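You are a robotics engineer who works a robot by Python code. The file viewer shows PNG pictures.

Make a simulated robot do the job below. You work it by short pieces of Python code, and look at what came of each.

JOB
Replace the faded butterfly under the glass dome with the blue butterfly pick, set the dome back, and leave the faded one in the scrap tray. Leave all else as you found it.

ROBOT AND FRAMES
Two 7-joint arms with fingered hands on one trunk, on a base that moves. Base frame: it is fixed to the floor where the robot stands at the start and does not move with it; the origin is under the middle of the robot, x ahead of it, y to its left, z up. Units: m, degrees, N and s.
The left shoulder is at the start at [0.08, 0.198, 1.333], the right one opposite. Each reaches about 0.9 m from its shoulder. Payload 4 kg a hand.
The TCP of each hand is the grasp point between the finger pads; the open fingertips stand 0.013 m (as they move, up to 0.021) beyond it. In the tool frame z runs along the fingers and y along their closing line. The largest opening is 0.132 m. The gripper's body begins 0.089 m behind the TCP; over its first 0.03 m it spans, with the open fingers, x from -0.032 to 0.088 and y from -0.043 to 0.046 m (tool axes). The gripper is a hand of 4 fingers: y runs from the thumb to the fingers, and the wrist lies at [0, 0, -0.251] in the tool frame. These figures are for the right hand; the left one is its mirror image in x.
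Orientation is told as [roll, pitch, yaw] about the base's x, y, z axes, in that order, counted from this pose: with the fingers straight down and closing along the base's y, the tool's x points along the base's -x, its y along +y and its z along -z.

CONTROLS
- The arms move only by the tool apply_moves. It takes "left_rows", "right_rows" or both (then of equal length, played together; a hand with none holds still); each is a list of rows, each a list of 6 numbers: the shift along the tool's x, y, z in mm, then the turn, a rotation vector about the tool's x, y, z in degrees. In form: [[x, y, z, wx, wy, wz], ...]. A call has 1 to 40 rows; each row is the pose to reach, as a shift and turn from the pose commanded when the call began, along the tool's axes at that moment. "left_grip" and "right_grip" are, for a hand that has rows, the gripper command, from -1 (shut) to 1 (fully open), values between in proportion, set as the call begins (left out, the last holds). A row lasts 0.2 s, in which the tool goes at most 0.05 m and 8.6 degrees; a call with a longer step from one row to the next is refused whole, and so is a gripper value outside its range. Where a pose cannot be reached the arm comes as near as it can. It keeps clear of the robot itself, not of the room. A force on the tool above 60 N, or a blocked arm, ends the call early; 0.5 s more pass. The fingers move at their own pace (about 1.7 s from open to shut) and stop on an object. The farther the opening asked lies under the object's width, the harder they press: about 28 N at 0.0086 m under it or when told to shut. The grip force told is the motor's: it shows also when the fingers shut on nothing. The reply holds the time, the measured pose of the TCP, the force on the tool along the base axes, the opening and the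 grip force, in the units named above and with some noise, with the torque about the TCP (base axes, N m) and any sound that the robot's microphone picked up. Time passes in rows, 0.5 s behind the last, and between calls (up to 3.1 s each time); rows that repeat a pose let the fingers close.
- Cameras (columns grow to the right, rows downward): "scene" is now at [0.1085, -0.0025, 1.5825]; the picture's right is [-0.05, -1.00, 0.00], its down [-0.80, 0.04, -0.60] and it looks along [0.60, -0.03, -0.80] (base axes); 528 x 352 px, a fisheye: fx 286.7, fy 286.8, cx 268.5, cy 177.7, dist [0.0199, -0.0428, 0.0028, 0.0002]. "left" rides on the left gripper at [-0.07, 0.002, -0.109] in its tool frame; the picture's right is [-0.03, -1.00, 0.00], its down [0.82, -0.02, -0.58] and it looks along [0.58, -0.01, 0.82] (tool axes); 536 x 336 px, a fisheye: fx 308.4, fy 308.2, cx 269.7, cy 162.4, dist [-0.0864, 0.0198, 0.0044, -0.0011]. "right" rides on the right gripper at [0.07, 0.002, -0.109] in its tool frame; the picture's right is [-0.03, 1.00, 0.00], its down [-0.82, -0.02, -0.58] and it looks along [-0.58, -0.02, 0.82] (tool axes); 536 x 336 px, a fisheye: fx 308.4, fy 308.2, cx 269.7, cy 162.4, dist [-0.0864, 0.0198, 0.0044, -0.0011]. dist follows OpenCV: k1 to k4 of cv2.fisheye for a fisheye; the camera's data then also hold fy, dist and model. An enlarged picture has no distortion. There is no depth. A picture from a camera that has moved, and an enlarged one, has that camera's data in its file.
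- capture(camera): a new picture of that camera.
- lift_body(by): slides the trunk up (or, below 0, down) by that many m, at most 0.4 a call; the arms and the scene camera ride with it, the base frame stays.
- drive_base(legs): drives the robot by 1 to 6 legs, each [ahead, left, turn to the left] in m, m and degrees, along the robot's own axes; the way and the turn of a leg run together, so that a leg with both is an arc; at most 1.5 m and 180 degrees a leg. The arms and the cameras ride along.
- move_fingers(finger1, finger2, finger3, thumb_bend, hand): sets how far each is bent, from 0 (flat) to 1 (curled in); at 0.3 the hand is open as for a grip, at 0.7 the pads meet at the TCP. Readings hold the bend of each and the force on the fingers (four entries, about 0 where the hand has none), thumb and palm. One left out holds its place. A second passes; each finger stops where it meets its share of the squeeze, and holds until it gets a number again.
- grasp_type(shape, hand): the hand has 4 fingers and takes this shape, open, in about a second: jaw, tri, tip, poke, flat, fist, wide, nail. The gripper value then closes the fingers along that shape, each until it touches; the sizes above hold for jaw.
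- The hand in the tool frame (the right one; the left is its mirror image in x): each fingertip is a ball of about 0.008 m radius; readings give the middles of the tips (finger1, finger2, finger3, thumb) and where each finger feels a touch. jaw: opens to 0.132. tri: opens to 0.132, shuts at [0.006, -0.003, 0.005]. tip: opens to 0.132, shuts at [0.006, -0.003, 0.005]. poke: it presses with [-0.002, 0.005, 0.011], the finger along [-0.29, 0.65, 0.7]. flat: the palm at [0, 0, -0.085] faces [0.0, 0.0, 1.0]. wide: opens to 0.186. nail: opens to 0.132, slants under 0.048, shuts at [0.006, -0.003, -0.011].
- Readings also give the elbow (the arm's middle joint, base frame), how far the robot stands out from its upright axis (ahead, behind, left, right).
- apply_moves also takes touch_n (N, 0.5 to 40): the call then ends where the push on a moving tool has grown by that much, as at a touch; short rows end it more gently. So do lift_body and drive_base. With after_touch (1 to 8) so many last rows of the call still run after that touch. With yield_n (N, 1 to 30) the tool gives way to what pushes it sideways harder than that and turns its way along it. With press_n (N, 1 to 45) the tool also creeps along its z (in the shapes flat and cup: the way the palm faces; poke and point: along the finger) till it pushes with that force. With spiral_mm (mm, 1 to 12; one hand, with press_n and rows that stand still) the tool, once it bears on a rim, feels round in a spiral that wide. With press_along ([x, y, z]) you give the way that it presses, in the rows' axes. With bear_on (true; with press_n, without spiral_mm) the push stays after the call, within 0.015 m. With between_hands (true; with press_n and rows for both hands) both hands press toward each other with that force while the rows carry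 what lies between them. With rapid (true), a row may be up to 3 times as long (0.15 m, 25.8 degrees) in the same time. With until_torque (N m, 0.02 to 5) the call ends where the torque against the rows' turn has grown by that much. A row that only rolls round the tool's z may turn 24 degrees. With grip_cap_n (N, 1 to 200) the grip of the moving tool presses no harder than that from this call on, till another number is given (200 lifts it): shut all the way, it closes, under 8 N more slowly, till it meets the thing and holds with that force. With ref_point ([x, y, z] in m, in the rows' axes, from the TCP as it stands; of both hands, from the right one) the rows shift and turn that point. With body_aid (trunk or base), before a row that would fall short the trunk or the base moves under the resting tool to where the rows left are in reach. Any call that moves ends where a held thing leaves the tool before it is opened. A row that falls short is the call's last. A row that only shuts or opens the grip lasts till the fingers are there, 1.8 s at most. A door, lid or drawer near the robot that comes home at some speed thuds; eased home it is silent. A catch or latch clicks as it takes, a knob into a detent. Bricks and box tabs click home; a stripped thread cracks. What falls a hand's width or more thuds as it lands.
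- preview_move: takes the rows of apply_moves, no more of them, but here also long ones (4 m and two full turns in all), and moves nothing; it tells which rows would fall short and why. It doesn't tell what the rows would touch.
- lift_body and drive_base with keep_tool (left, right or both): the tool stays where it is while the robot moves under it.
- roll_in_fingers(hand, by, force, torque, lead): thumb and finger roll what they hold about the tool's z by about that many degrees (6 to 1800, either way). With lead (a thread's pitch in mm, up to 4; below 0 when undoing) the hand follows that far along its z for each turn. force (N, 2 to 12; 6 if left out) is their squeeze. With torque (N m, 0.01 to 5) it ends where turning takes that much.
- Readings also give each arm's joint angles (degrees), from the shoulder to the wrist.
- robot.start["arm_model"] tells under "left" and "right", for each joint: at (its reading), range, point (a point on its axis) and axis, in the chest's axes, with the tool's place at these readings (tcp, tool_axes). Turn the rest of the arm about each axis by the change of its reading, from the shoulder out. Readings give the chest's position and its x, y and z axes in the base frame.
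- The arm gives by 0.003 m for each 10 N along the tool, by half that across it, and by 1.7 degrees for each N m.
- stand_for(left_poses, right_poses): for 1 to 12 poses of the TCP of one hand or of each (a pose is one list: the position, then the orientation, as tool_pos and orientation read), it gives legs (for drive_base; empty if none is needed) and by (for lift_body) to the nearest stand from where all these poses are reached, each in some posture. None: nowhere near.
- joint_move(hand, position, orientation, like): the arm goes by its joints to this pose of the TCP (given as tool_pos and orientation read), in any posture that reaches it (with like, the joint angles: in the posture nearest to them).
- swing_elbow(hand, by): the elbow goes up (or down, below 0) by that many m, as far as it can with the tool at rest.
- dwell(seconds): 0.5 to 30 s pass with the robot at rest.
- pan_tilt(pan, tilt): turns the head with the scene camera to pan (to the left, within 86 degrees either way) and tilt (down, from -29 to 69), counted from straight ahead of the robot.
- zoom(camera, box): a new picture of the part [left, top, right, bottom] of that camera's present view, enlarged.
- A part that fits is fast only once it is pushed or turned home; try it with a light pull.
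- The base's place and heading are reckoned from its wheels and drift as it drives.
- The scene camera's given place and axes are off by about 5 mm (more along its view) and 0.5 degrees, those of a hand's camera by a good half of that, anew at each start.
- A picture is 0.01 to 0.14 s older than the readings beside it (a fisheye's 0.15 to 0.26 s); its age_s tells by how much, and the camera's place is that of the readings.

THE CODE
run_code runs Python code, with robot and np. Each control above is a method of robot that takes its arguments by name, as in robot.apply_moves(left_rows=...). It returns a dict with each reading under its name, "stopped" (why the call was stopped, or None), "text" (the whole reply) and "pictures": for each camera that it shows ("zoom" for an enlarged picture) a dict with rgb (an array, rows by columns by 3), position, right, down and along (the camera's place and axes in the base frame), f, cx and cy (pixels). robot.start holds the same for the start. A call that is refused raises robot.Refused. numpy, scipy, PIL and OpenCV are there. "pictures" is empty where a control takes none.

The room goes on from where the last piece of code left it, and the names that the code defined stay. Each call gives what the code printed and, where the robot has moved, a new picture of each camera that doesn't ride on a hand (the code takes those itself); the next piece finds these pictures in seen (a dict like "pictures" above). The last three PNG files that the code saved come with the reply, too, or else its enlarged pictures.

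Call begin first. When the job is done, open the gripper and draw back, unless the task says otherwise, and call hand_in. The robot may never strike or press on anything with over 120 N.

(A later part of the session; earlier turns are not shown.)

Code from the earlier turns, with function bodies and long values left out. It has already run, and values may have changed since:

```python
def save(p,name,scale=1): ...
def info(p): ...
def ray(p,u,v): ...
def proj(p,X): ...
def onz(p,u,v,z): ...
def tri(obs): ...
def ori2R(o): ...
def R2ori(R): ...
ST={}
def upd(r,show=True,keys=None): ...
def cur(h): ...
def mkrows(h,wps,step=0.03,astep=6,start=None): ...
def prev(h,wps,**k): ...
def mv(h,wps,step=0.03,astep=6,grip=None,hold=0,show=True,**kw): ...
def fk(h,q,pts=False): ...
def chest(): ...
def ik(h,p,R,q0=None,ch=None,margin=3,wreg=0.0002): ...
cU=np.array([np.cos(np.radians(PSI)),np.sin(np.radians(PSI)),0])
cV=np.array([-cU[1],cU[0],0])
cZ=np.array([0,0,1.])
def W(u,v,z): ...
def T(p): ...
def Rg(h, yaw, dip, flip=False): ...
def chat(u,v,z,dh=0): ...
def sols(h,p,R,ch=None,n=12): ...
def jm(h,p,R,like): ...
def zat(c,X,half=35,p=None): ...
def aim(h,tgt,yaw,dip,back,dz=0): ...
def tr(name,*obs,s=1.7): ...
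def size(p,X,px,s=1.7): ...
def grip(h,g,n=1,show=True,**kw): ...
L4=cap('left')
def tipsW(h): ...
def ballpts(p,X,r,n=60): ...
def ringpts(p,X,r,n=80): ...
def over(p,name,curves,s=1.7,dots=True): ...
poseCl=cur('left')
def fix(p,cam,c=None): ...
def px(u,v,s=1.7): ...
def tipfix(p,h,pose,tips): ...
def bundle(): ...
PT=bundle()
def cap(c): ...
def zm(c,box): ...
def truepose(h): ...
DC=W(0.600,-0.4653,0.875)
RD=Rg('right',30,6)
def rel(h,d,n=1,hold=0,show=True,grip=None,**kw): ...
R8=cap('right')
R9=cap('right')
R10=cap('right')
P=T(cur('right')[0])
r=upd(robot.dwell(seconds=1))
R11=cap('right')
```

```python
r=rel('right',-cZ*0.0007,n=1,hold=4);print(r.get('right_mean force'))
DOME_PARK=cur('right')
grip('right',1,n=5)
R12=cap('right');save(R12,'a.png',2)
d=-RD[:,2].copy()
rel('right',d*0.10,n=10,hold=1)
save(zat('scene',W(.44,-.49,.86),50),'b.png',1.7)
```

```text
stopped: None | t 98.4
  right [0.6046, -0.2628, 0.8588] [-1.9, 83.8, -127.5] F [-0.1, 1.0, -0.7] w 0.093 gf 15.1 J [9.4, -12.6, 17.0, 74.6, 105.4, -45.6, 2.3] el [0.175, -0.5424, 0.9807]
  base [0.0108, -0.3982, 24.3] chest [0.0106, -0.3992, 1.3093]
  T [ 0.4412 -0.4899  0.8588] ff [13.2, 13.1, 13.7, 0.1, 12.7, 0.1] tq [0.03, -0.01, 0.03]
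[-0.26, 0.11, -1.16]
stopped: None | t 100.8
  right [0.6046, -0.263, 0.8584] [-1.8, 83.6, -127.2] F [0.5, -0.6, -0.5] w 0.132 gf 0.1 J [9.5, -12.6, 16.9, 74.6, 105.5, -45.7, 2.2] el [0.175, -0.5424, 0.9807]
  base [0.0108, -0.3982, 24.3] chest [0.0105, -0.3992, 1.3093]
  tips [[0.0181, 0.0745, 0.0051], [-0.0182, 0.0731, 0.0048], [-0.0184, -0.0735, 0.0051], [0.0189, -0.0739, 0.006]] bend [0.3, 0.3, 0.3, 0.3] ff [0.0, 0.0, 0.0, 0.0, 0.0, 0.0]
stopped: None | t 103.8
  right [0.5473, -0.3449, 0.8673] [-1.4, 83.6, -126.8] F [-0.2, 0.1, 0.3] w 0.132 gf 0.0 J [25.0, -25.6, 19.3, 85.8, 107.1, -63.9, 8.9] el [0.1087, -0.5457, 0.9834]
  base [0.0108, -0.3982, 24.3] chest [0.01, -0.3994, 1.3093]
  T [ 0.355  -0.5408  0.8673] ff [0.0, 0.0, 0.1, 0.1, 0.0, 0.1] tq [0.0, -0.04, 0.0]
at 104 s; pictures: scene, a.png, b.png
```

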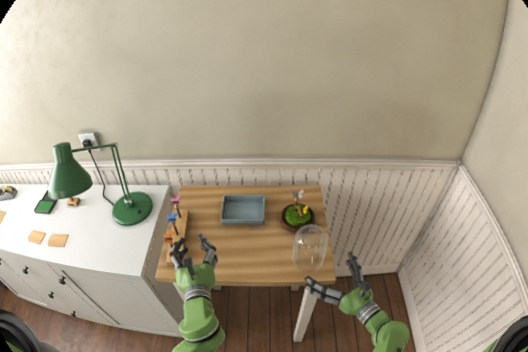

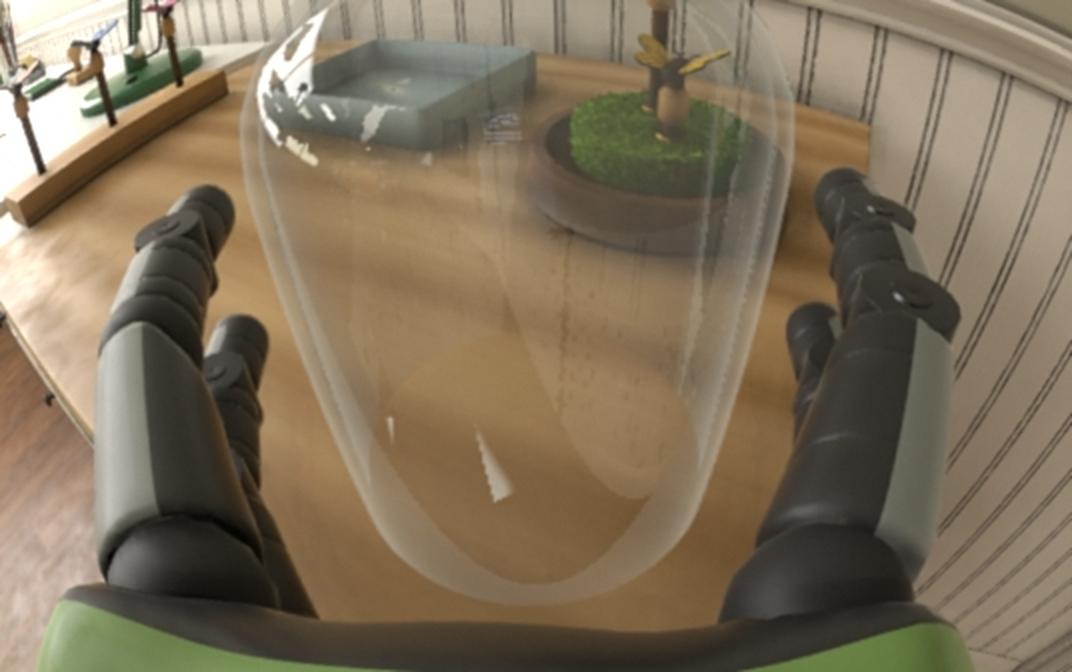

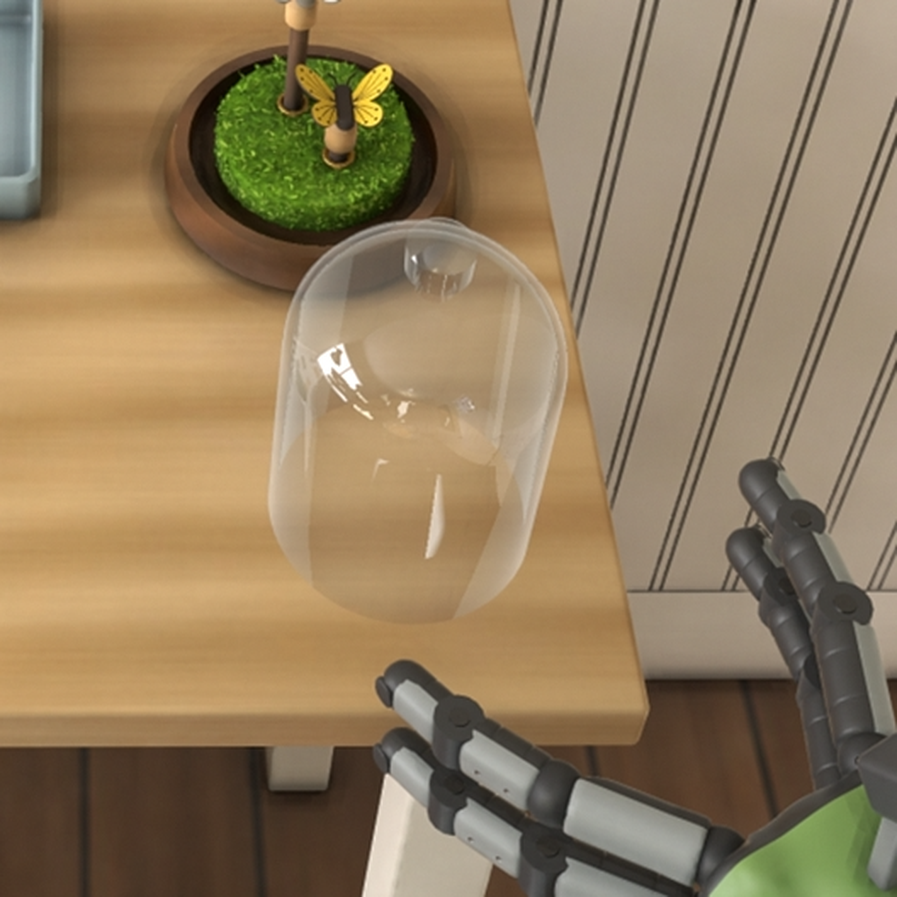

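```python
SOCK=PT['sock']; FB=PT['fbead']
obsR=aim('right',W(0.614,-0.458,0.90),65,5,0.19)
wr=[(W(0.34,-0.60,0.92),Rg('right',35,6)),(W(0.42,-0.68,0.92),Rg('right',50,5)),obsR]
prev('right',wr)
# left: lower pair (tool x=+0.018, z=+0.005) on the bead
PINCH=np.array([0.018,0,0.005])
def tcp_for(X,R): return np.array(X)-R@PINCH
for yaw in (-40,-50,-60):
    RL=Rg('left',yaw,8)
    for X in (FB,FB+cZ*0.07,FB-RL[:,2]*0.08):
        print(yaw,ik('left',tcp_for(X,RL),RL,[-20,10,30,55,30,-35,80]))
for yaw in (45,60,75):
    RL=Rg('left',yaw,8)
    for X in (PT['bbead'],PT['bbead']-RL[:,2]*0.08):
        print(yaw,ik('left',tcp_for(X,RL),RL,[-20,-10,30,85,-70,-60,150]))
```

```text
right hand would fall short: row 11, 12 (row 11: the arm is stretched; short by 0.02 m and 2.0 degrees; the last pose is in reach with the trunk moved by -0.1 m; with body_aid the robot looks for a place from which the rows are in reach)
right fingertips at the last pose, as now bent (base frame): [[0.82, -0.346, 0.935], [0.82, -0.349, 0.899], [0.672, -0.347, 0.899], [0.672, -0.343, 0.934]]
-40 (array([-14.123 ,  38.8624,  -3.7731,  38.8285, 112.4737, -30.8213, -12.2008]), np.float64(0.0007513338933710108), np.float64(0.0002776140272492256))
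-40 (array([-14.1139,  28.6725,   7.8326,  53.5418,  80.1277, -31.3891,  24.1261]), np.float64(0.00024296127804721292), np.float64(0.00013882156393652296))
-40 (array([ -9.654 ,  14.3316,   9.4029,  62.9558,  88.9753, -35.5058,  16.238 ]), np.float64(0.0001949881096166831), np.float64(0.0001377315427388455))
-50 (array([-10.3092,  55.8108, -12.1128,  18.8773, 122.2986, -48.5037, -19.5865]), np.float64(2.542283893383992), np.float64(0.6393649143254431))
-50 (array([-10.1112,  35.9901,   5.4761,  44.2254,  94.8058, -46.3919,  15.0139]), np.float64(0.0002870882790882143), np.float64(0.00013390950379182))
-50 (array([ -4.0419,  22.6796,   8.5371,  51.2551, 100.2325, -53.1542,  11.3865]), np.float64(0.00019732751297224873), np.float64(0.00011680614482196912))
-60 (array([ -8.1524,  57.5015, -12.114 ,  18.8703, 114.3029, -56.1112, -10.9351]), np.float64(15.939679342269317), np.float64(4.36413106528148))
-60 (array([ -6.9927,  53.2266,  -4.8083,  26.9941, 107.6373, -61.266 ,   4.2638]), np.float64(0.0009080044112060531), np.float64(0.00029829870008121377))
-60 (array([ -0.0918,  40.3785,  -0.105 ,  32.8833, 109.8225, -69.3677,   4.2628]), np.float64(0.0004471359394922698), np.float64(0.00018167691668580113))
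45 (array([ -5.2029,  15.7472, -12.1165,  91.6995, -48.5352, -56.046 , 169.    ]), np.float64(14.366665933192092), np.float64(10.975449250009165))
45 (array([-13.6856,   7.673 , -12.1175, 104.4711, -44.8136, -66.3969, 169.    ]), np.float64(17.916743858387456), np.float64(13.037050633014301))
60 (array([ -6.7802,  20.3507, -12.1176,  90.031 , -42.456 , -69.924 , 169.    ]), np.float64(26.78136781469373), np.float64(20.192027503618398))
60 (array([-15.6587,  15.47  , -12.1141,  99.2423, -39.9183, -79.7043, 169.    ]), np.float64(32.202971782781816), np.float64(23.25169432166652))
75 (array([ -7.3073,  24.4588, -12.1162,  87.6162, -38.7446, -80.3746, 169.    ]), np.float64(40.628350199699746), np.float64(30.24190022998841))
75 (array([-16.0585,  22.5579, -12.1178,  92.6809, -37.5228, -88.4555, 169.    ]), np.float64(47.22398648961287), np.float64(34.08089782022381))
at 104 s; pictures: scene
```

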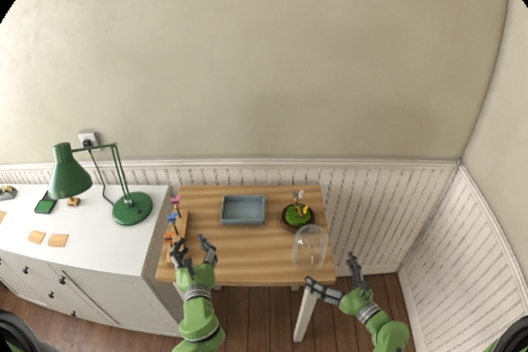

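```python
c,C=chest()
def rep(h,p,R,q0,ch):
    q,e,a=ik(h,p,R,q0,ch); t,Rt,Pj=fk(h,q,True); el=T(ch[0]+ch[1]@Pj[3]); e2=T(ch[0]+ch[1]@Pj[2])
    return f"{np.round(q).astype(int)} err {e:.1f} {a:.1f} elbow {el} low {e2[2]:.2f}"
for cz in (1.23,1.17):
    ch=(np.array([c[0],c[1],cz]),C); print('chest',cz)
    for yaw in (-45,-55):
        RL=Rg('left',yaw,8)
        for X in (FB,FB+cZ*0.07): print(' L faded',yaw,rep('left',tcp_for(X,RL),RL,[-20,10,30,55,30,-35,80],ch))
    for yaw in (45,60):
        RL=Rg('left',yaw,8)
        for X in (PT['bbead'],PT['bbead']-RL[:,2]*0.07): print(' L blue',yaw,rep('left',tcp_for(X,RL),RL,[-20,-10,30,85,-40,-60,150],ch))
    print(' R obs',rep('right',*obsR,[29,22,14,51,113,-100,29],ch))
    RR=Rg('right',70,8); print(' R blue',rep('right',PT['bbead']+RR@np.array([0.018,0,-0.005]),RR,[-30,22,14,51,60,-50,50],ch))
```

```text
chest 1.23
 L faded -45 [-12  31   9  51  86 -39  22] err 0.0 0.0 elbow [ 0.1369 -0.2167  0.9793] low 1.09
 L faded -45 [-12  26  19  56  72 -44  42] err 0.0 0.0 elbow [ 0.1359 -0.2164  0.9879] low 1.08
 L faded -55 [ -8  41   4  39  99 -54  14] err 0.0 0.0 elbow [ 0.1722 -0.208   1.0097] low 1.10
 L faded -55 [ -8  35  15  48  88 -57  32] err 0.0 0.0 elbow [ 0.165  -0.2069  1.0103] low 1.09
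 L blue 45 [ -8  18 -12  99 -47 -65 169] err 6.6 5.0 elbow [ 0.025  -0.1848  0.9073] low 1.07
 L blue 45 [-15  12 -12 110 -45 -75 169] err 9.5 6.7 elbow [-0.0131 -0.1888  0.8976] low 1.07
 L blue 60 [ -9  23 -12  96 -42 -79 169] err 19.5 14.5 elbow [ 0.0538 -0.192   0.9184] low 1.08
 L blue 60 [-17  20 -12 104 -41 -88 169] err 24.2 17.0 elbow [ 0.0302 -0.2041  0.9104] low 1.07
 R obs [  30   63  -12   19  120 -112   17] err 2.1 0.8 elbow [ 0.1853 -0.7175  1.0782] low 1.15
 R blue [-28  57  -8  25 109 -49  -3] err 0.0 0.0 elbow [ 0.1775 -0.4308  1.0528] low 1.14
chest 1.17
 L faded -45 [-12  27  18  55  74 -44  39] err 0.0 0.0 elbow [ 0.1353 -0.2163  0.9259] low 1.02
 L faded -45 [-12  25  27  57  66 -50  54] err 0.0 0.0 elbow [ 0.1425 -0.2178  0.9443] low 1.02
 L faded -55 [ -8  35  13  47  89 -57  30] err 0.0 0.0 elbow [ 0.1651 -0.2069  0.949 ] low 1.03
 L faded -55 [ -8  33  22  51  82 -61  44] err 0.0 0.0 elbow [ 0.169  -0.2075  0.9634] low 1.03
 L blue 45 [ -9  21 -12 103 -47 -72 169] err 0.6 0.4 elbow [ 0.0416 -0.1907  0.8534] low 1.01
 L blue 45 [-17  15 -12 114 -44 -82 169] err 3.0 2.1 elbow [ 0.0069 -0.1974  0.8428] low 1.01
 L blue 60 [-11  27 -12  99 -43 -85 169] err 13.9 10.1 elbow [ 0.072  -0.1989  0.8673] low 1.02
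 L blue 60 [-19  24 -12 107 -42 -94 169] err 18.1 12.5 elbow [ 0.0506 -0.2142  0.8593] low 1.02
 R obs [  30   47    8   33  123 -116   36] err 0.0 0.0 elbow [ 0.1649 -0.7056  0.9871] low 1.06
 R blue [-28  44   5  42  91 -50  23] err 0.0 0.0 elbow [ 0.1571 -0.4416  0.9652] low 1.05
at 104 s; pictures: none, as the robot has not moved
```

```python
Lc=fix(L4,'left'); P,R=poseCl
def ontool(p,u,v,x):
    o,d=ray(p,u,v); o=R.T@(o-P); d=R.T@d; return o+d*(x-o[0])/d[0]
for n,uv,x in [('distal cap',(368,212),-0.028),('mid cap',(238,300),-0.029),('outer mid',(190,320),-0.029),('outer prox',(160,520),-0.02),('distal cap R',(710,236),-0.028),('outer R',(905,345),-0.02)]: print(n,ontool(Lc,uv[0]/2,uv[1]/2,x))
for (bu,bv,cz) in ((-0.08,-0.50,1.25),(-0.08,-0.50,1.18),(-0.06,-0.45,1.22)):
    ch=(W(bu,bv,cz),C); print('chest',bu,bv,cz)
    RL=Rg('left',-45,10)
    for X in (FB,FB+cZ*0.07): print(' L faded',rep('left',tcp_for(X,RL),RL,[-20,10,30,55,70,-45,40],ch))
    RL=Rg('left',94,10)
    for X in (PT['bbead'],PT['bbead']-RL[:,2]*0.06,PT['bbead']+cZ*0.08): print(' L blue',rep('left',tcp_for(X,RL),RL,[0,20,10,55,60,110,30],ch))
    print(' R obs',rep('right',*obsR,[29,22,14,51,113,-100,29],ch))
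    RL=Rg('left',-30,70); print(' L tray',rep('left',tcp_for(W(.62,-.29,.83),RL),RL,[0,20,10,55,20,-95,80],ch))
robot.pan_tilt(pan=-75,tilt=62); SF=cap('scene'); save(SF,'a.png',2)
robot.pan_tilt(pan=0,tilt=45)
```

```text
distal cap [-0.028  0.029 -0.017]
mid cap [-0.029   0.0409 -0.0454]
outer mid [-0.029   0.0466 -0.0502]
outer prox [-0.02    0.0426 -0.076 ]
distal cap R [-0.028  -0.0266 -0.0227]
outer R [-0.02   -0.0593 -0.0401]
chest -0.08 -0.5 1.25
 L faded [  3   4  28  63  88 -58  31] err 0.0 0.0 elbow [ 0.1301 -0.2968  0.9608] low 1.08
 L faded [  3   1  38  67  82 -63  45] err 0.0 0.0 elbow [ 0.1337 -0.2966  0.9745] low 1.08
 L blue [ -1  32  13  37  63 114 -29] err 0.0 0.0 elbow [ 0.2329 -0.3069  1.0169] low 1.11
 L blue [ -7  34  15  34  59 124 -33] err 0.0 0.0 elbow [ 0.2391 -0.3335  1.0268] low 1.11
 L blue [ -1  26  25  46  60 118 -46] err 0.0 0.0 elbow [ 0.2232 -0.3067  1.0209] low 1.10
 R obs [  20   12   19   62  117 -103   35] err 0.0 0.0 elbow [ 0.1404 -0.7507  0.9599] low 1.09
 L tray [   5   37   17   48   44 -104   88] err 0.0 0.0 elbow [ 0.2541 -0.2811  1.0464] low 1.12
chest -0.08 -0.5 1.18
 L faded [  3   1  38  67  82 -63  45] err 0.0 0.0 elbow [ 0.1337 -0.2966  0.9045] low 1.01
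 L faded [  3   1  46  69  78 -69  57] err 0.0 0.0 elbow [ 0.1462 -0.2959  0.9236] low 1.01
 L blue [ -1  26  24  45  60 118 -44] err 0.0 0.0 elbow [ 0.2233 -0.3067  0.9494] low 1.03
 L blue [ -7  27  26  41  54 127 -48] err 0.0 0.0 elbow [ 0.2298 -0.3323  0.9606] low 1.03
 L blue [ -1  24  33  49  57 120 -57] err 0.0 0.0 elbow [ 0.2278 -0.3068  0.9673] low 1.03
 R obs [  20    9   26   69  117 -105   48] err 0.0 0.0 elbow [ 0.1422 -0.7514  0.8979] low 1.01
 L tray [   5   36   27   48   50 -116   96] err 0.0 0.0 elbow [ 0.2621 -0.2804  1.001 ] low 1.05
chest -0.06 -0.45 1.22
 L faded [ -4  -2  35  68  79 -54  40] err 0.0 0.0 elbow [ 0.1311 -0.2609  0.9302] low 1.05
 L faded [ -4  -4  44  72  73 -60  54] err 0.0 0.0 elbow [ 0.1398 -0.2615  0.9461] low 1.05
 L blue [ -6  23  23  44  56 125 -42] err 0.0 0.0 elbow [ 0.227  -0.277   0.9749] low 1.07
 L blue [-13  25  26  38  50 135 -46] err 0.0 0.0 elbow [ 0.2376 -0.3031  0.9922] low 1.07
 L blue [ -6  19  34  50  52 128 -57] err 0.0 0.0 elbow [ 0.2268 -0.277   0.9886] low 1.06
 R obs [  27   10   23   64  122 -113   45] err 0.0 0.0 elbow [ 0.1541 -0.7174  0.9339] low 1.05
 L tray [   0   29   26   54   47 -112   99] err 0.0 0.0 elbow [ 0.259  -0.254   1.0091] low 1.07
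at 108 s; pictures: scene, a.png
```

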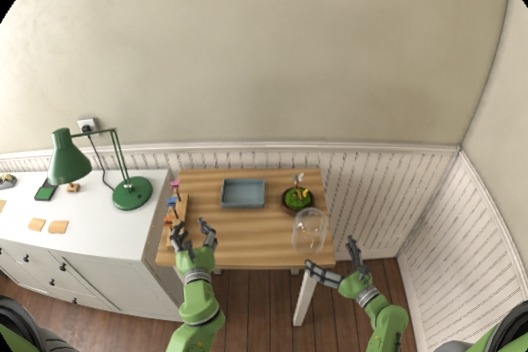

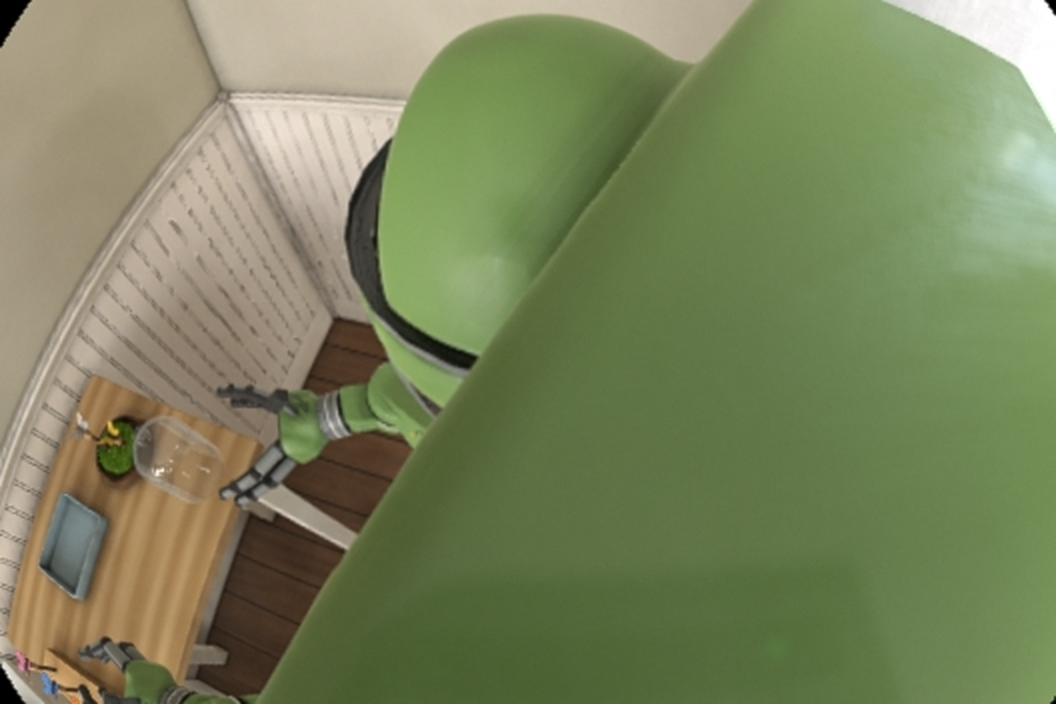

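```python
print('clamp',T(tri([(SP1,758/2,300/2),(SQ1,468/2,373/2)])[0]))
wr=[(W(0.33,-0.58,0.95),Rg('right',20,20)),(W(0.30,-0.62,0.95),Rg('right',10,70))]
prev('right',wr)
```

```text
clamp [-0.1578 -0.837   1.1363]
every row is in reach
right fingertips at the last pose, as now bent (base frame): [[0.585, -0.49, 0.952], [0.558, -0.509, 0.939], [0.474, -0.387, 0.939], [0.502, -0.367, 0.951]]
at 108 s; pictures: scene
```

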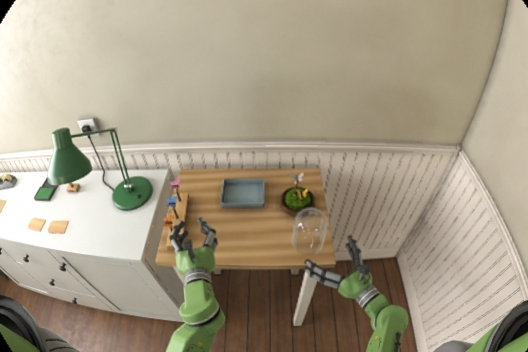

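```python
mv('right',wr)
RF=cap('right');save(RF,'a.png',2)
```

```text
stopped: stopped in row 5 (right hand): the arm was blocked (arm near the robot's body); the commanded pose is now the measured one | t 108.9
  right [0.5395, -0.3828, 0.9351] [-0.9, 72.1, -134.6] F [-0.8, -0.4, 0.7] w 0.132 gf 0.1 J [27.2, -41.9, 34.4, 104.2, 79.4, -63.3, 39.9] el [0.0673, -0.5396, 1.0117]
  base [0.0108, -0.3982, 24.3] chest [0.0104, -0.3995, 1.309]
at 109 s; pictures: scene, a.png
```

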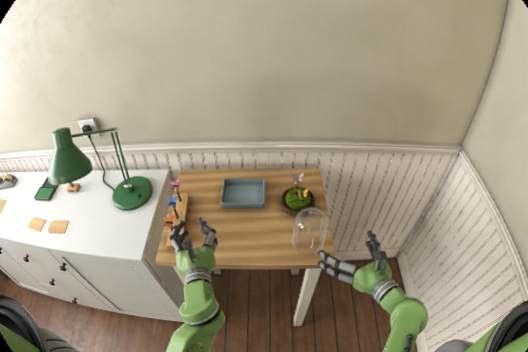

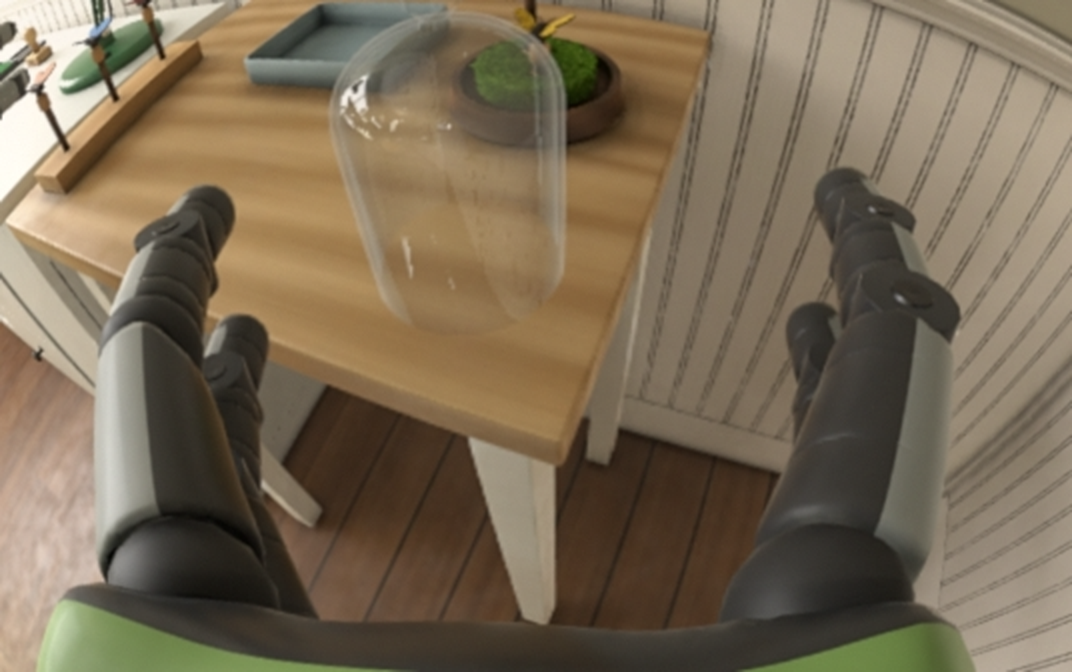

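```python
wr=[(W(0.36,-0.66,0.95),Rg('right',15,30)),(W(0.33,-0.69,0.93),Rg('right',0,85))]
r=prev('right',wr)
if 'every row' in r['text']:
    mv('right',wr,step=0.02,astep=4)
    RF=cap('right');save(RF,'a.png',2)
```

```text
every row is in reach
right fingertips at the last pose, as now bent (base frame): [[0.633, -0.55, 0.926], [0.6, -0.565, 0.923], [0.539, -0.43, 0.923], [0.572, -0.416, 0.925]]
stopped: None | t 113.4
  right [0.5867, -0.4907, 0.9281] [-0.1, 5.3, -155.5] F [-0.3, 0.5, 1.2] w 0.132 gf 0.1 J [18.1, -18.2, 76.0, 56.1, 55.6, -139.7, 126.4] el [0.2706, -0.5352, 1.0898]
  base [0.0108, -0.3982, 24.3] chest [0.0129, -0.4003, 1.3076]
at 113 s; pictures: scene, a.png
```

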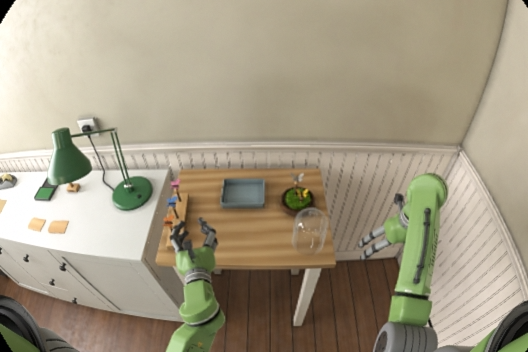

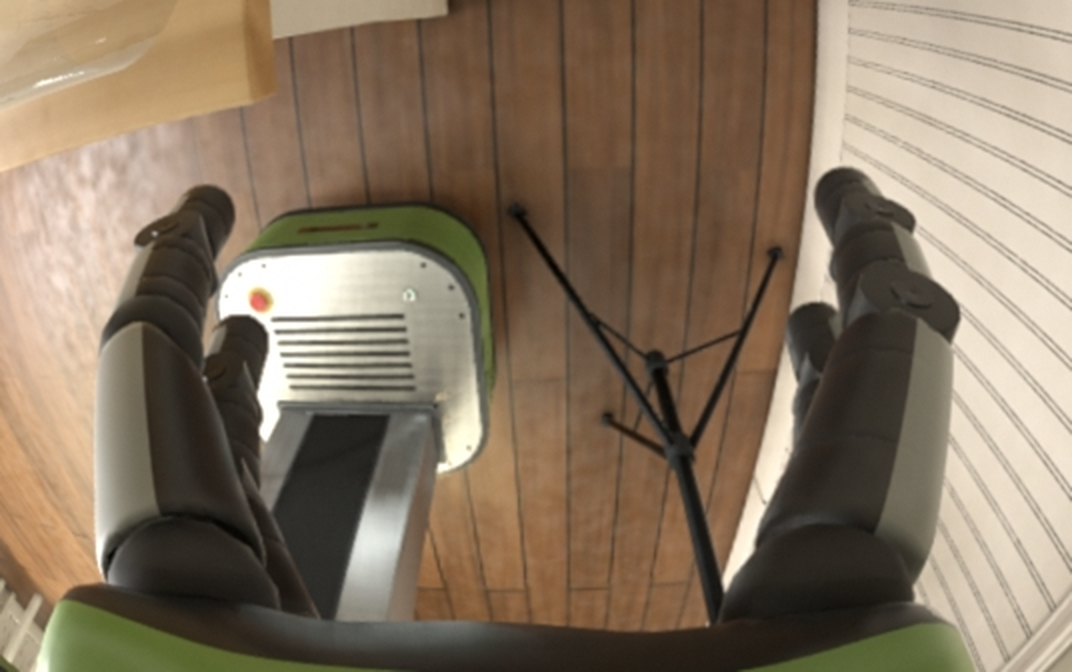

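```python
for uv in [(516,210),(775,255),(607,420)]: X=onz(RF,uv[0]/2,uv[1]/2,0.01); print('foot',X,T(X))
print('base edge',[T(onz(RF,u/2,v/2,z)) for u,v,z in [(490,300,0.05),(493,370,0.05),(470,225,0.05),(400,205,0.05)]])
c,C=chest(); print(T(c))
for (bu,bv,cz) in ((-0.11,-0.367,1.24),(-0.08,-0.367,1.24),(-0.11,-0.367,1.30)):
    ch=(W(bu,bv,cz),C); print('chest',bu,bv,cz)
    RL=Rg('left',-45,10)
    for X in (FB,FB+cZ*0.07): print(' L faded',rep('left',tcp_for(X,RL),RL,[-20,10,30,55,70,-45,40],ch))
    for yaw in (85,92):
      RL=Rg('left',yaw,10)
      for X in (PT['bbead'],PT['bbead']-RL[:,2]*0.05,PT['bbead']+cZ*0.08): print(' L blue',yaw,rep('left',tcp_for(X,RL),RL,[0,20,10,55,60,110,-30],ch))
    print(' R obs',rep('right',*obsR,[29,22,14,51,113,-100,29],ch))
    RL=Rg('left',-30,70); print(' L tray',rep('left',tcp_for(W(.62,-.29,.83),RL),RL,[0,20,10,55,20,-95,80],ch))
```

```text
foot [ 0.2939 -0.5774  0.01  ] [ 0.028  -0.6473  0.01  ]
foot [ 0.4196 -1.066   0.01  ] [-0.0602 -1.1441  0.01  ]
foot [-0.0641 -0.9365  0.01  ] [-0.4467 -0.8256  0.01  ]
base edge [array([-0.1302, -0.5957,  0.05  ]), array([-0.2838, -0.5924,  0.05  ]), array([ 0.0168, -0.5688,  0.05  ]), array([ 0.0595, -0.4483,  0.05  ])]
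[-0.1543 -0.3696  1.3076]
chest -0.11 -0.367 1.24
 L faded [-13  14  25  54  77 -40  32] err 0.0 0.0 elbow [ 0.1384 -0.2107  0.9704] low 1.08
 L faded [-13  10  36  57  67 -46  48] err 0.0 0.0 elbow [ 0.14   -0.2111  0.9855] low 1.08
 L blue 85 [-15  37   6  41  59 122 -34] err 0.0 0.0 elbow [ 0.202  -0.2333  1.0089] low 1.11
 L blue 85 [-20  40   6  37  55 130 -38] err 0.0 0.0 elbow [ 0.2064 -0.2576  1.0212] low 1.11
 L blue 85 [-15  31  17  51  54 126 -52] err 0.0 0.0 elbow [ 0.1947 -0.2313  1.0103] low 1.10
 L blue 92 [-14  57  -7  23  59 128 -25] err 0.0 0.0 elbow [ 0.2504 -0.2426  1.0669] low 1.15
 L blue 92 [-19  64 -12  19  59 132 -25] err 3.5 1.2 elbow [ 0.2555 -0.2698  1.0897] low 1.17
 L blue 92 [-14  41  12  40  49 136 -51] err 0.0 0.0 elbow [ 0.2246 -0.2359  1.0406] low 1.11
 R obs [  32   37    9   37  124 -119   32] err 0.0 0.0 elbow [ 0.1763 -0.6972  1.0139] low 1.11
 L tray [ -8  49   9  38  36 -94  96] err 0.0 0.0 elbow [ 0.2545 -0.2113  1.0747] low 1.13
chest -0.08 -0.367 1.24
 L faded [-14   6  29  60  74 -40  36] err 0.0 0.0 elbow [ 0.139  -0.206   0.9582] low 1.07
 L faded [-14   3  40  63  64 -46  52] err 0.0 0.0 elbow [ 0.1426 -0.2069  0.9738] low 1.07
 L blue 85 [-16  27  12  50  56 125 -41] err 0.0 0.0 elbow [ 0.1985 -0.2275  0.982 ] low 1.09
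 L blue 85 [-21  29  13  47  51 134 -45] err 0.0 0.0 elbow [ 0.2033 -0.2501  0.9925] low 1.09
 L blue 85 [-16  23  21  59  52 129 -57] err 0.0 0.0 elbow [ 0.1973 -0.2272  0.9897] low 1.09
 L blue 92 [-15  37   8  39  53 134 -40] err 0.0 0.0 elbow [ 0.2329 -0.2339  1.0109] low 1.11
 L blue 92 [-20  43   6  33  49 141 -42] err 0.0 0.0 elbow [ 0.2453 -0.2602  1.0324] low 1.12
 L blue 92 [-15  30  19  49  45 138 -58] err 0.0 0.0 elbow [ 0.2251 -0.2317  1.0132] low 1.10
 R obs [  34   27   15   45  127 -122   39] err 0.0 0.0 elbow [ 0.1772 -0.6867  0.9896] low 1.09
 L tray [  -9   38   18   48   39 -102  101] err 0.0 0.0 elbow [ 0.2567 -0.2093  1.0426] low 1.11
chest -0.11 -0.367 1.3
 L faded [-13  21  13  49  92 -37  13] err 0.0 0.0 elbow [ 0.1463 -0.2126  1.0245] low 1.14
 L faded [-13  13  27  55  75 -41  34] err 0.0 0.0 elbow [ 0.138  -0.2106  1.0322] low 1.14
 L blue 85 [-15  56 -12  19  66 115 -10] err 1.4 0.5 elbow [ 0.241  -0.2439  1.1125] low 1.21
 L blue 85 [-20  58 -12  19  64 121 -13] err 3.1 1.1 elbow [ 0.237  -0.2691  1.1183] low 1.21
 L blue 85 [-15  35   9  44  58 124 -39] err 0.0 0.0 elbow [ 0.1979 -0.2322  1.0668] low 1.16
 L blue 92 [-15  58 -12  19  67 119 -12] err 11.2 4.0 elbow [ 0.2462 -0.2425  1.1197] low 1.21
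 L blue 92 [-19  59 -12  19  66 124 -15] err 14.7 5.3 elbow [ 0.2432 -0.267   1.1266] low 1.21
 L blue 92 [-14  49   1  30  55 131 -35] err 0.0 0.0 elbow [ 0.2363 -0.239   1.1081] low 1.19
 R obs [  32   56  -12   19  120 -114   10] err 2.4 0.9 elbow [ 0.2073 -0.7171  1.1119] low 1.21
 L tray [ -8  55   0  30  31 -79  89] err 0.0 0.0 elbow [ 0.2603 -0.2122  1.137 ] low 1.20
at 113 s; pictures: none, as the robot has not moved
```

```python
mv('left',[(W(0.40,-0.25,1.04),Rg('left',-10,15))],step=0.02,astep=4)
mv('right',[(W(0.37,-0.69,1.0),Rg('right',15,35))],step=0.02,astep=4)
upd(robot.drive_base(legs=[[0.085,0.008,0]]))
upd(robot.lift_body(by=1.235-ST['chest position'][2]))
print(T(chest()[0]),T(cur('left')[0]),T(cur('right')[0]))
robot.pan_tilt(pan=0,tilt=45)
wr=[(W(0.47,-0.68,0.92),Rg('right',45,10)),obsR]
prev('right',wr)
```

```text
stopped: None | t 115.2
  left [0.4667, -0.0636, 1.0388] [1.2, -75.3, 13.4] F [-0.2, 0.2, -0.8] w 0.032 gf 0.1 J [-9.8, -47.7, 57.4, 99.9, 10.2, -39.8, 99.9] el [-0.0601, -0.2042, 1.0368]
  base [0.0108, -0.3982, 24.3] chest [0.0128, -0.4004, 1.3076]
stopped: None | t 118.4
  right [0.6226, -0.4749, 0.9991] [0.3, 55.1, -140.1] F [-0.5, 0.5, 0.0] w 0.132 gf 0.0 J [35.8, -31.3, 58.2, 92.4, 69.1, -95.9, 75.4] el [0.1838, -0.5509, 1.0278]
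  base [0.0108, -0.3982, 24.3] chest [0.0106, -0.3997, 1.3026]
stopped: None | t 120.1
  left [0.5435, -0.0191, 1.0387] [0.7, -74.9, 14.1] F [-0.2, 0.6, -0.1] w 0.032 gf 0.1 J [-9.7, -49.9, 60.9, 98.3, 10.5, -39.7, 99.8] el [0.0172, -0.1596, 1.0375]
  right [0.7002, -0.4297, 0.9989] [0.1, 54.9, -140.0] F [-0.7, 0.4, 0.0] w 0.132 gf 0.0 J [35.7, -31.3, 58.1, 92.4, 69.1, -95.8, 75.5] el [0.2635, -0.5082, 1.0285]
  base [0.0845, -0.3585, 24.8] chest [0.0878, -0.3562, 1.304]
stopped: None | t 121.5
  left [0.5409, -0.0212, 0.9704] [0.7, -75.1, 14.1] F [0.1, 0.0, 0.3] w 0.032 gf 0.0 J [-9.8, -49.8, 60.6, 98.1, 10.3, -39.3, 99.8] el [0.0125, -0.1593, 0.9703]
  right [0.698, -0.4305, 0.9309] [0.4, 55.1, -140.1] F [-1.0, -0.1, -0.9] w 0.132 gf 0.0 J [35.7, -31.2, 57.7, 92.3, 68.9, -95.4, 75.1] el [0.2574, -0.506, 0.9629]
  base [0.0842, -0.3586, 24.8] chest [0.0853, -0.3572, 1.2368]
[-0.0705 -0.3604  1.2368] [ 0.4834 -0.2436  0.9704] [ 0.4566 -0.6812  0.9309]
every row is in reach
right fingertips at the last pose, as now bent (base frame): [[0.821, -0.344, 0.934], [0.821, -0.347, 0.898], [0.673, -0.347, 0.898], [0.673, -0.343, 0.934]]
at 122 s; pictures: scene
```

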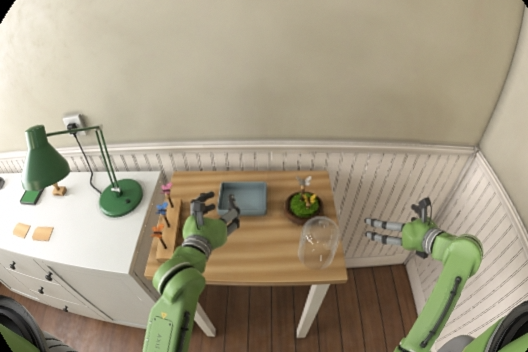

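```python
mv('right',wr,step=0.02,astep=4)
def fing(h='left',show=True,**k):
    r=robot.move_fingers(hand=h,**k); upd(r,False)
    if show: print('fing',r['stopped'],r[h+'_bend'],r[h+'_finger forces'],r[h+'_fingertips'],r.get(h+'_touch'),'F',r[h+'_force'])
    return r
r=robot.grasp_type(shape='jaw',hand='left');upd(r,False)
fing(finger1=0.47,thumb_bend=0.47,finger2=0.58,finger3=0.58)
RLf=Rg('left',-45,10)
wl=[(tcp_for(FB-RLf[:,2]*0.06+cZ*0.03,RLf),RLf),(tcp_for(FB-RLf[:,2]*0.06,RLf),RLf)]
r=prev('left',wl)
if 'every row' in r['text']: mv('left',wl,step=0.02,astep=4,hold=2)
L5=cap('left');R13=cap('right')
mid=(FB+SOCK)/2
ZL5=zat('left',mid+cZ*0.01,100,L5);ZR5=zat('right',mid+cZ*0.01,65,R13)
def marks(p): return [ringpts(p,SOCK,0.0068,16),ballpts(p,FB,0.0065,16)]
over(ZL5,'a.png',marks(ZL5));over(ZR5,'b.png',marks(ZR5)+[ballpts(ZR5,X,0.008,30) for X in tipsW('left')])
```

```text
stopped: None | t 126.2
  right [0.7467, -0.3528, 0.916] [-2.8, 85.1, -93.1] F [0.0, -0.5, 0.3] w 0.132 gf 0.1 J [35.9, 21.7, 27.7, 36.0, 128.0, -125.0, 38.4] el [0.45, -0.5439, 1.002]
  base [0.0842, -0.3586, 24.8] chest [0.0864, -0.3586, 1.2385]
fing None [0.47, 0.57, 0.57, 0.47] [0.1, 0.0, 0.0, 0.1, 0.0, 0.1] [[-0.0176, 0.0459, 0.0061], [0.0177, 0.0293, 0.0052], [0.0178, -0.0293, 0.0057], [-0.0174, -0.0461, 0.0053]] None F [0.0, -0.4, 0.4]
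every row is in reach
left fingertips at the last pose, as now bent (base frame): [[0.715, -0.101, 0.936], [0.702, -0.115, 0.9], [0.682, -0.169, 0.9], [0.682, -0.187, 0.936]]
stopped: None | t 132.0
  left [0.6919, -0.1407, 0.9177] [-1.1, -80.1, -19.1] F [0.2, 0.0, 0.3] w 0.0773 gf 0.1 J [-11.7, -10.1, 40.1, 70.1, 71.7, -44.9, 41.9] el [0.1573, -0.1247, 0.9464]
  base [0.0842, -0.3586, 24.8] chest [0.0876, -0.3566, 1.2379]
at 132 s; pictures: scene, a.png, b.png
```

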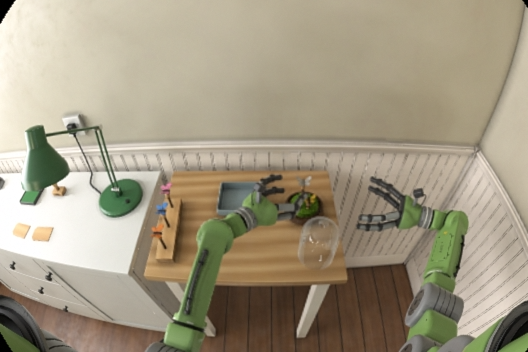

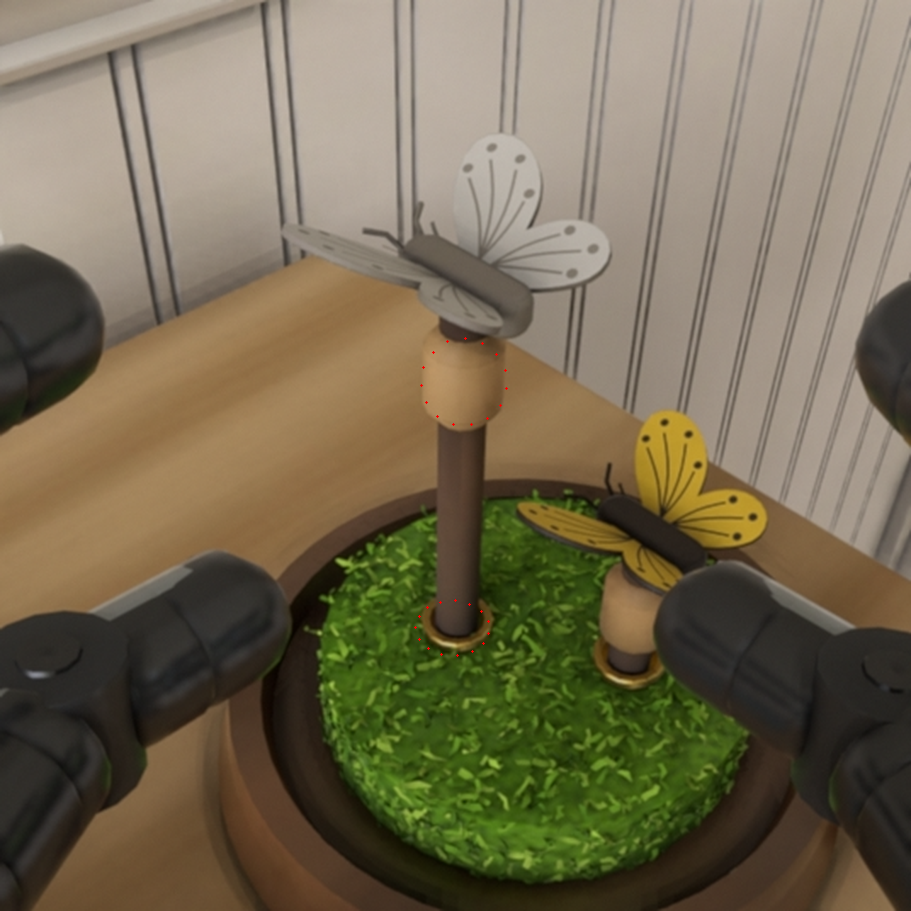

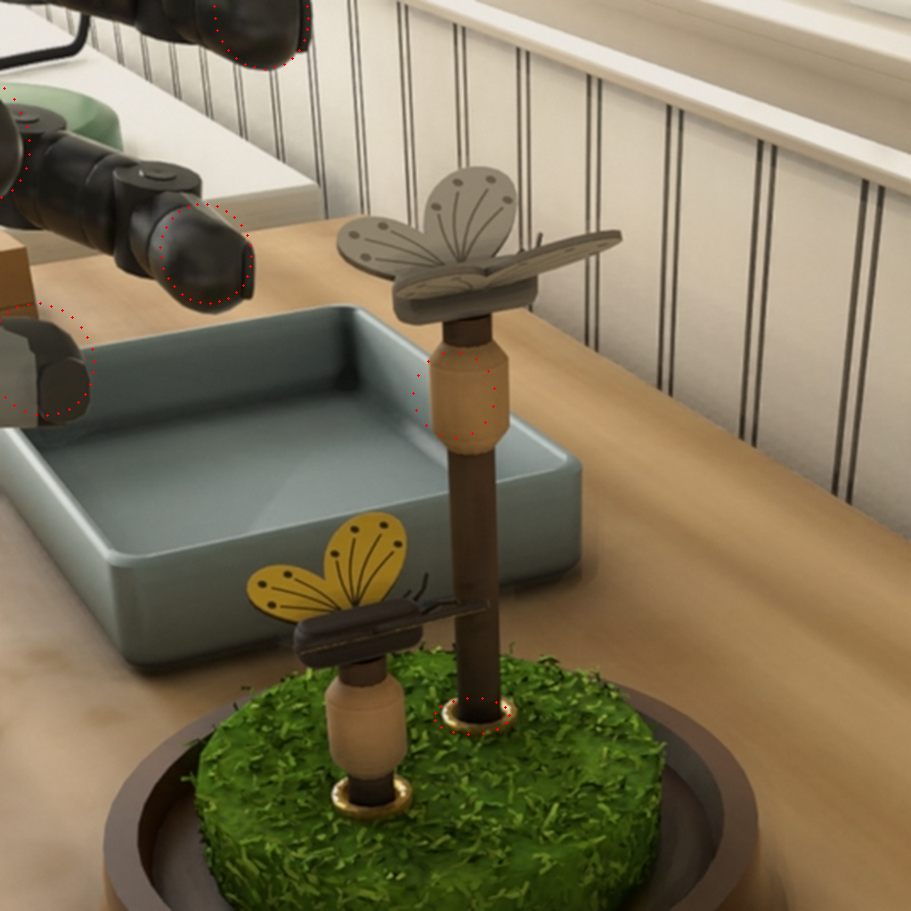

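```python
FB2=tr('bead',(ZL5,463,378),(ZR5,470,396)); SOCK2=tr('sock',(ZL5,457,622),(ZR5,479,714))
YW=tr('yellow tip',(ZL5,666,413),(ZR5,488,605)); YW1=tr('yellow tip1',(ZL5,518,508),(ZR5,385,514))
print('stem',size(ZR5,SOCK2,44),'ferrule',size(ZR5,SOCK2,78),'bead',size(ZR5,FB2,78))
tg=FB2+cZ*0.001
mv('left',[(tcp_for(tg-RLf[:,2]*0.025,RLf),RLf)],step=0.006,hold=1)
mv('left',[(tcp_for(tg,RLf),RLf)],step=0.004,hold=2)
def views(X,hl=100,hr=60,extra=lambda p:[]):
    a=zat('left',X,hl);b=zat('right',X,hr)
    over(a,'a.png',extra(a));over(b,'b.png',extra(b));return a,b
tw=tipsW('left');print('pinch mid',T((tw[1]+tw[2])/2),'target',T(tg))
ZL6,ZR6=views(FB2-cZ*0.015,extra=lambda p:[ballpts(p,X,0.008,30) for X in tw[1:3]])
```

```text
bead [ 0.615  -0.4588  0.8895] [0.5, 0.5]
sock [ 0.6151 -0.459   0.8328] [0.4, 0.4]
yellow tip [ 0.6009 -0.4945  0.8715] [0.4, 0.4]
yellow tip1 [ 0.6002 -0.4573  0.8727] [0.1, 0.1]
stem 7.961481971327233 ferrule 14.11353622189828 bead 12.5421795738533
stopped: None | t 133.7
  left [0.7229, -0.1536, 0.9143] [0.9, -79.7, -21.6] F [0.2, -0.3, -0.5] w 0.0773 gf 0.1 J [-14.1, -3.0, 37.5, 63.9, 70.8, -42.2, 40.4] el [0.1872, -0.1205, 0.953]
  base [0.0842, -0.3586, 24.8] chest [0.0876, -0.3567, 1.2379]
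stopped: None | t 135.7
  left [0.7488, -0.1628, 0.9097] [1.0, -80.3, -21.7] F [0.0, -0.9, 0.9] w 0.0773 gf 0.1 J [-15.8, 3.2, 33.6, 59.2, 72.4, -38.8, 36.4] el [0.2095, -0.1243, 0.9559]
  base [0.0842, -0.3586, 24.8] chest [0.0877, -0.3567, 1.2379]
pinch mid [ 0.6156 -0.4603  0.8913] target [ 0.615  -0.4588  0.8905]
at 136 s; pictures: scene, a.png, b.png
```

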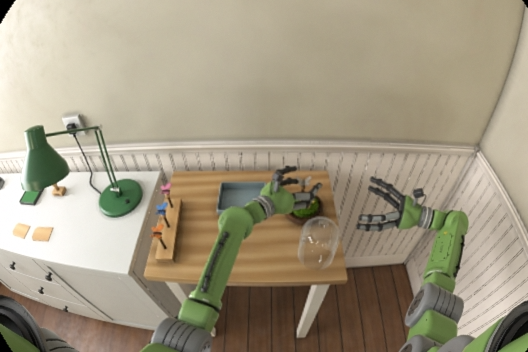

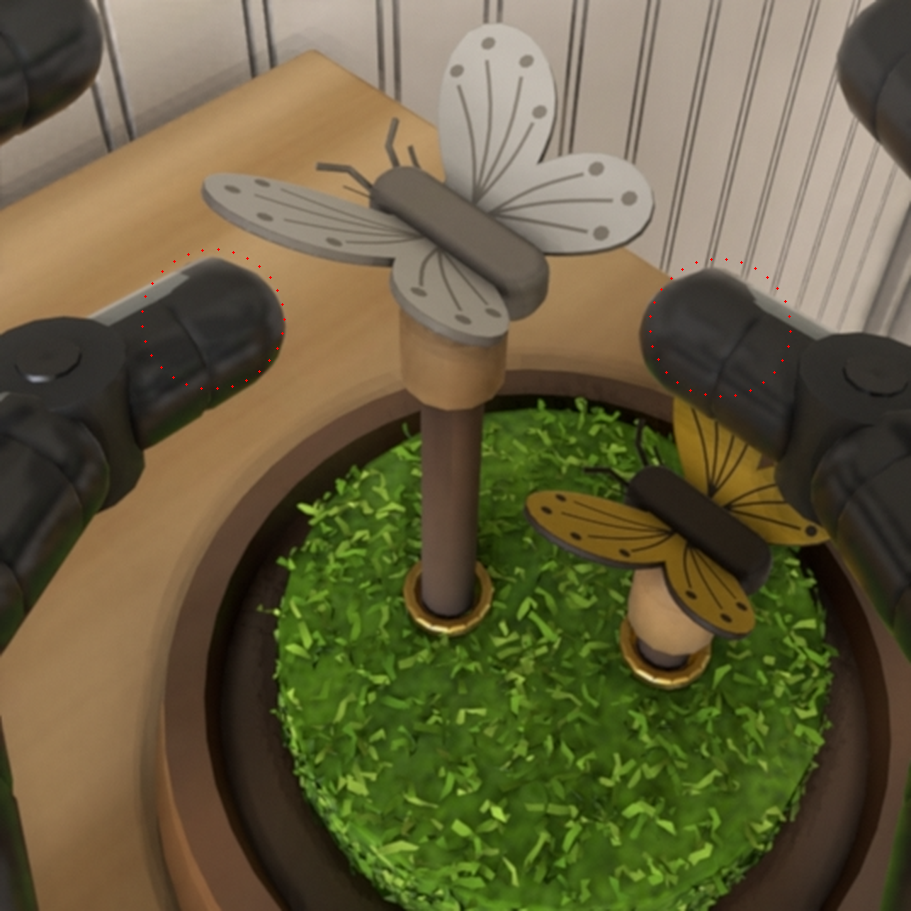

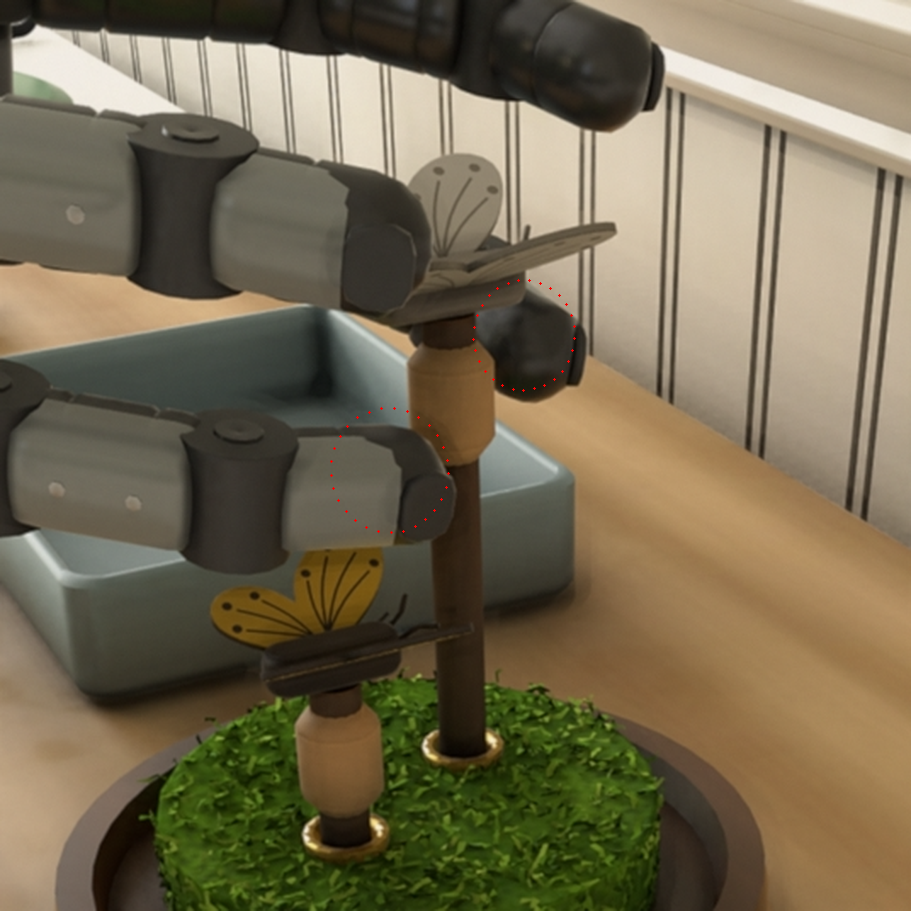

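```python
rel('left',RLf[:,1]*0.001-RLf[:,2]*0.0007,hold=2,grip_cap_n=10)
fing(finger2=0.63,finger3=0.63)
fing(finger2=0.72,finger3=0.72)
r=upd(robot.dwell(seconds=1),keys=['left']);print(r['left_finger forces'],r['left_fingertips'],r.get('left_touch'))
ZL7,ZR7=views(FB2-cZ*0.015)
```

```text
stopped: None | t 136.4
  left [0.7488, -0.1622, 0.9109] [1.0, -80.3, -21.7] F [0.8, -0.3, 0.0] w 0.0773 gf 0.0 J [-15.6, 3.1, 33.6, 59.3, 72.5, -39.0, 36.4] el [0.2095, -0.1243, 0.9559]
  base [0.0842, -0.3586, 24.8] chest [0.0877, -0.3567, 1.2379]
  T [ 0.6141 -0.4581  0.9109] ff [0.0, 0.1, 0.0, 0.1, 0.1, 0.0] tq [0.02, 0.01, 0.01]
fing None [0.47, 0.62, 0.62, 0.47] [0.1, 0.1, 0.0, 0.0, 0.0, 0.0] [[-0.0176, 0.0459, 0.0061], [0.0182, 0.0213, 0.0049], [0.0178, -0.0214, 0.0041], [-0.0174, -0.0461, 0.0053]] None F [-0.1, 1.2, -0.1]
fing None [0.47, 0.67, 0.67, 0.47] [0.0, 2.5, 2.3, 0.0, 0.1, 0.0] [[-0.0176, 0.0459, 0.0061], [0.0186, 0.013, 0.0055], [0.0182, -0.0124, 0.0056], [-0.0174, -0.0461, 0.0053]] [None, [0.0176, 0.0068, 0.0051], [0.0179, -0.0061, 0.0044], None] F [0.2, 0.8, 0.1]
stopped: None | t 139.5
  left [0.7489, -0.1623, 0.9109] [1.0, -80.3, -21.8] F [0.0, -0.2, 0.3] w 0.0773 gf 2.8 J [-15.6, 3.2, 33.6, 59.3, 72.5, -39.0, 36.4] el [0.2095, -0.1243, 0.9559]
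  base [0.0842, -0.3586, 24.8] chest [0.0877, -0.3567, 1.2379]
[0.0, 2.7, 2.5, 0.0, 0.0, 0.0] [[-0.0176, 0.0459, 0.0061], [0.0186, 0.013, 0.0055], [0.0184, -0.0118, 0.0047], [-0.0174, -0.0461, 0.0053]] [None, [0.0179, 0.0071, 0.0054], [0.0178, -0.0065, 0.0048], None]
at 140 s; pictures: scene, a.png, b.png
```

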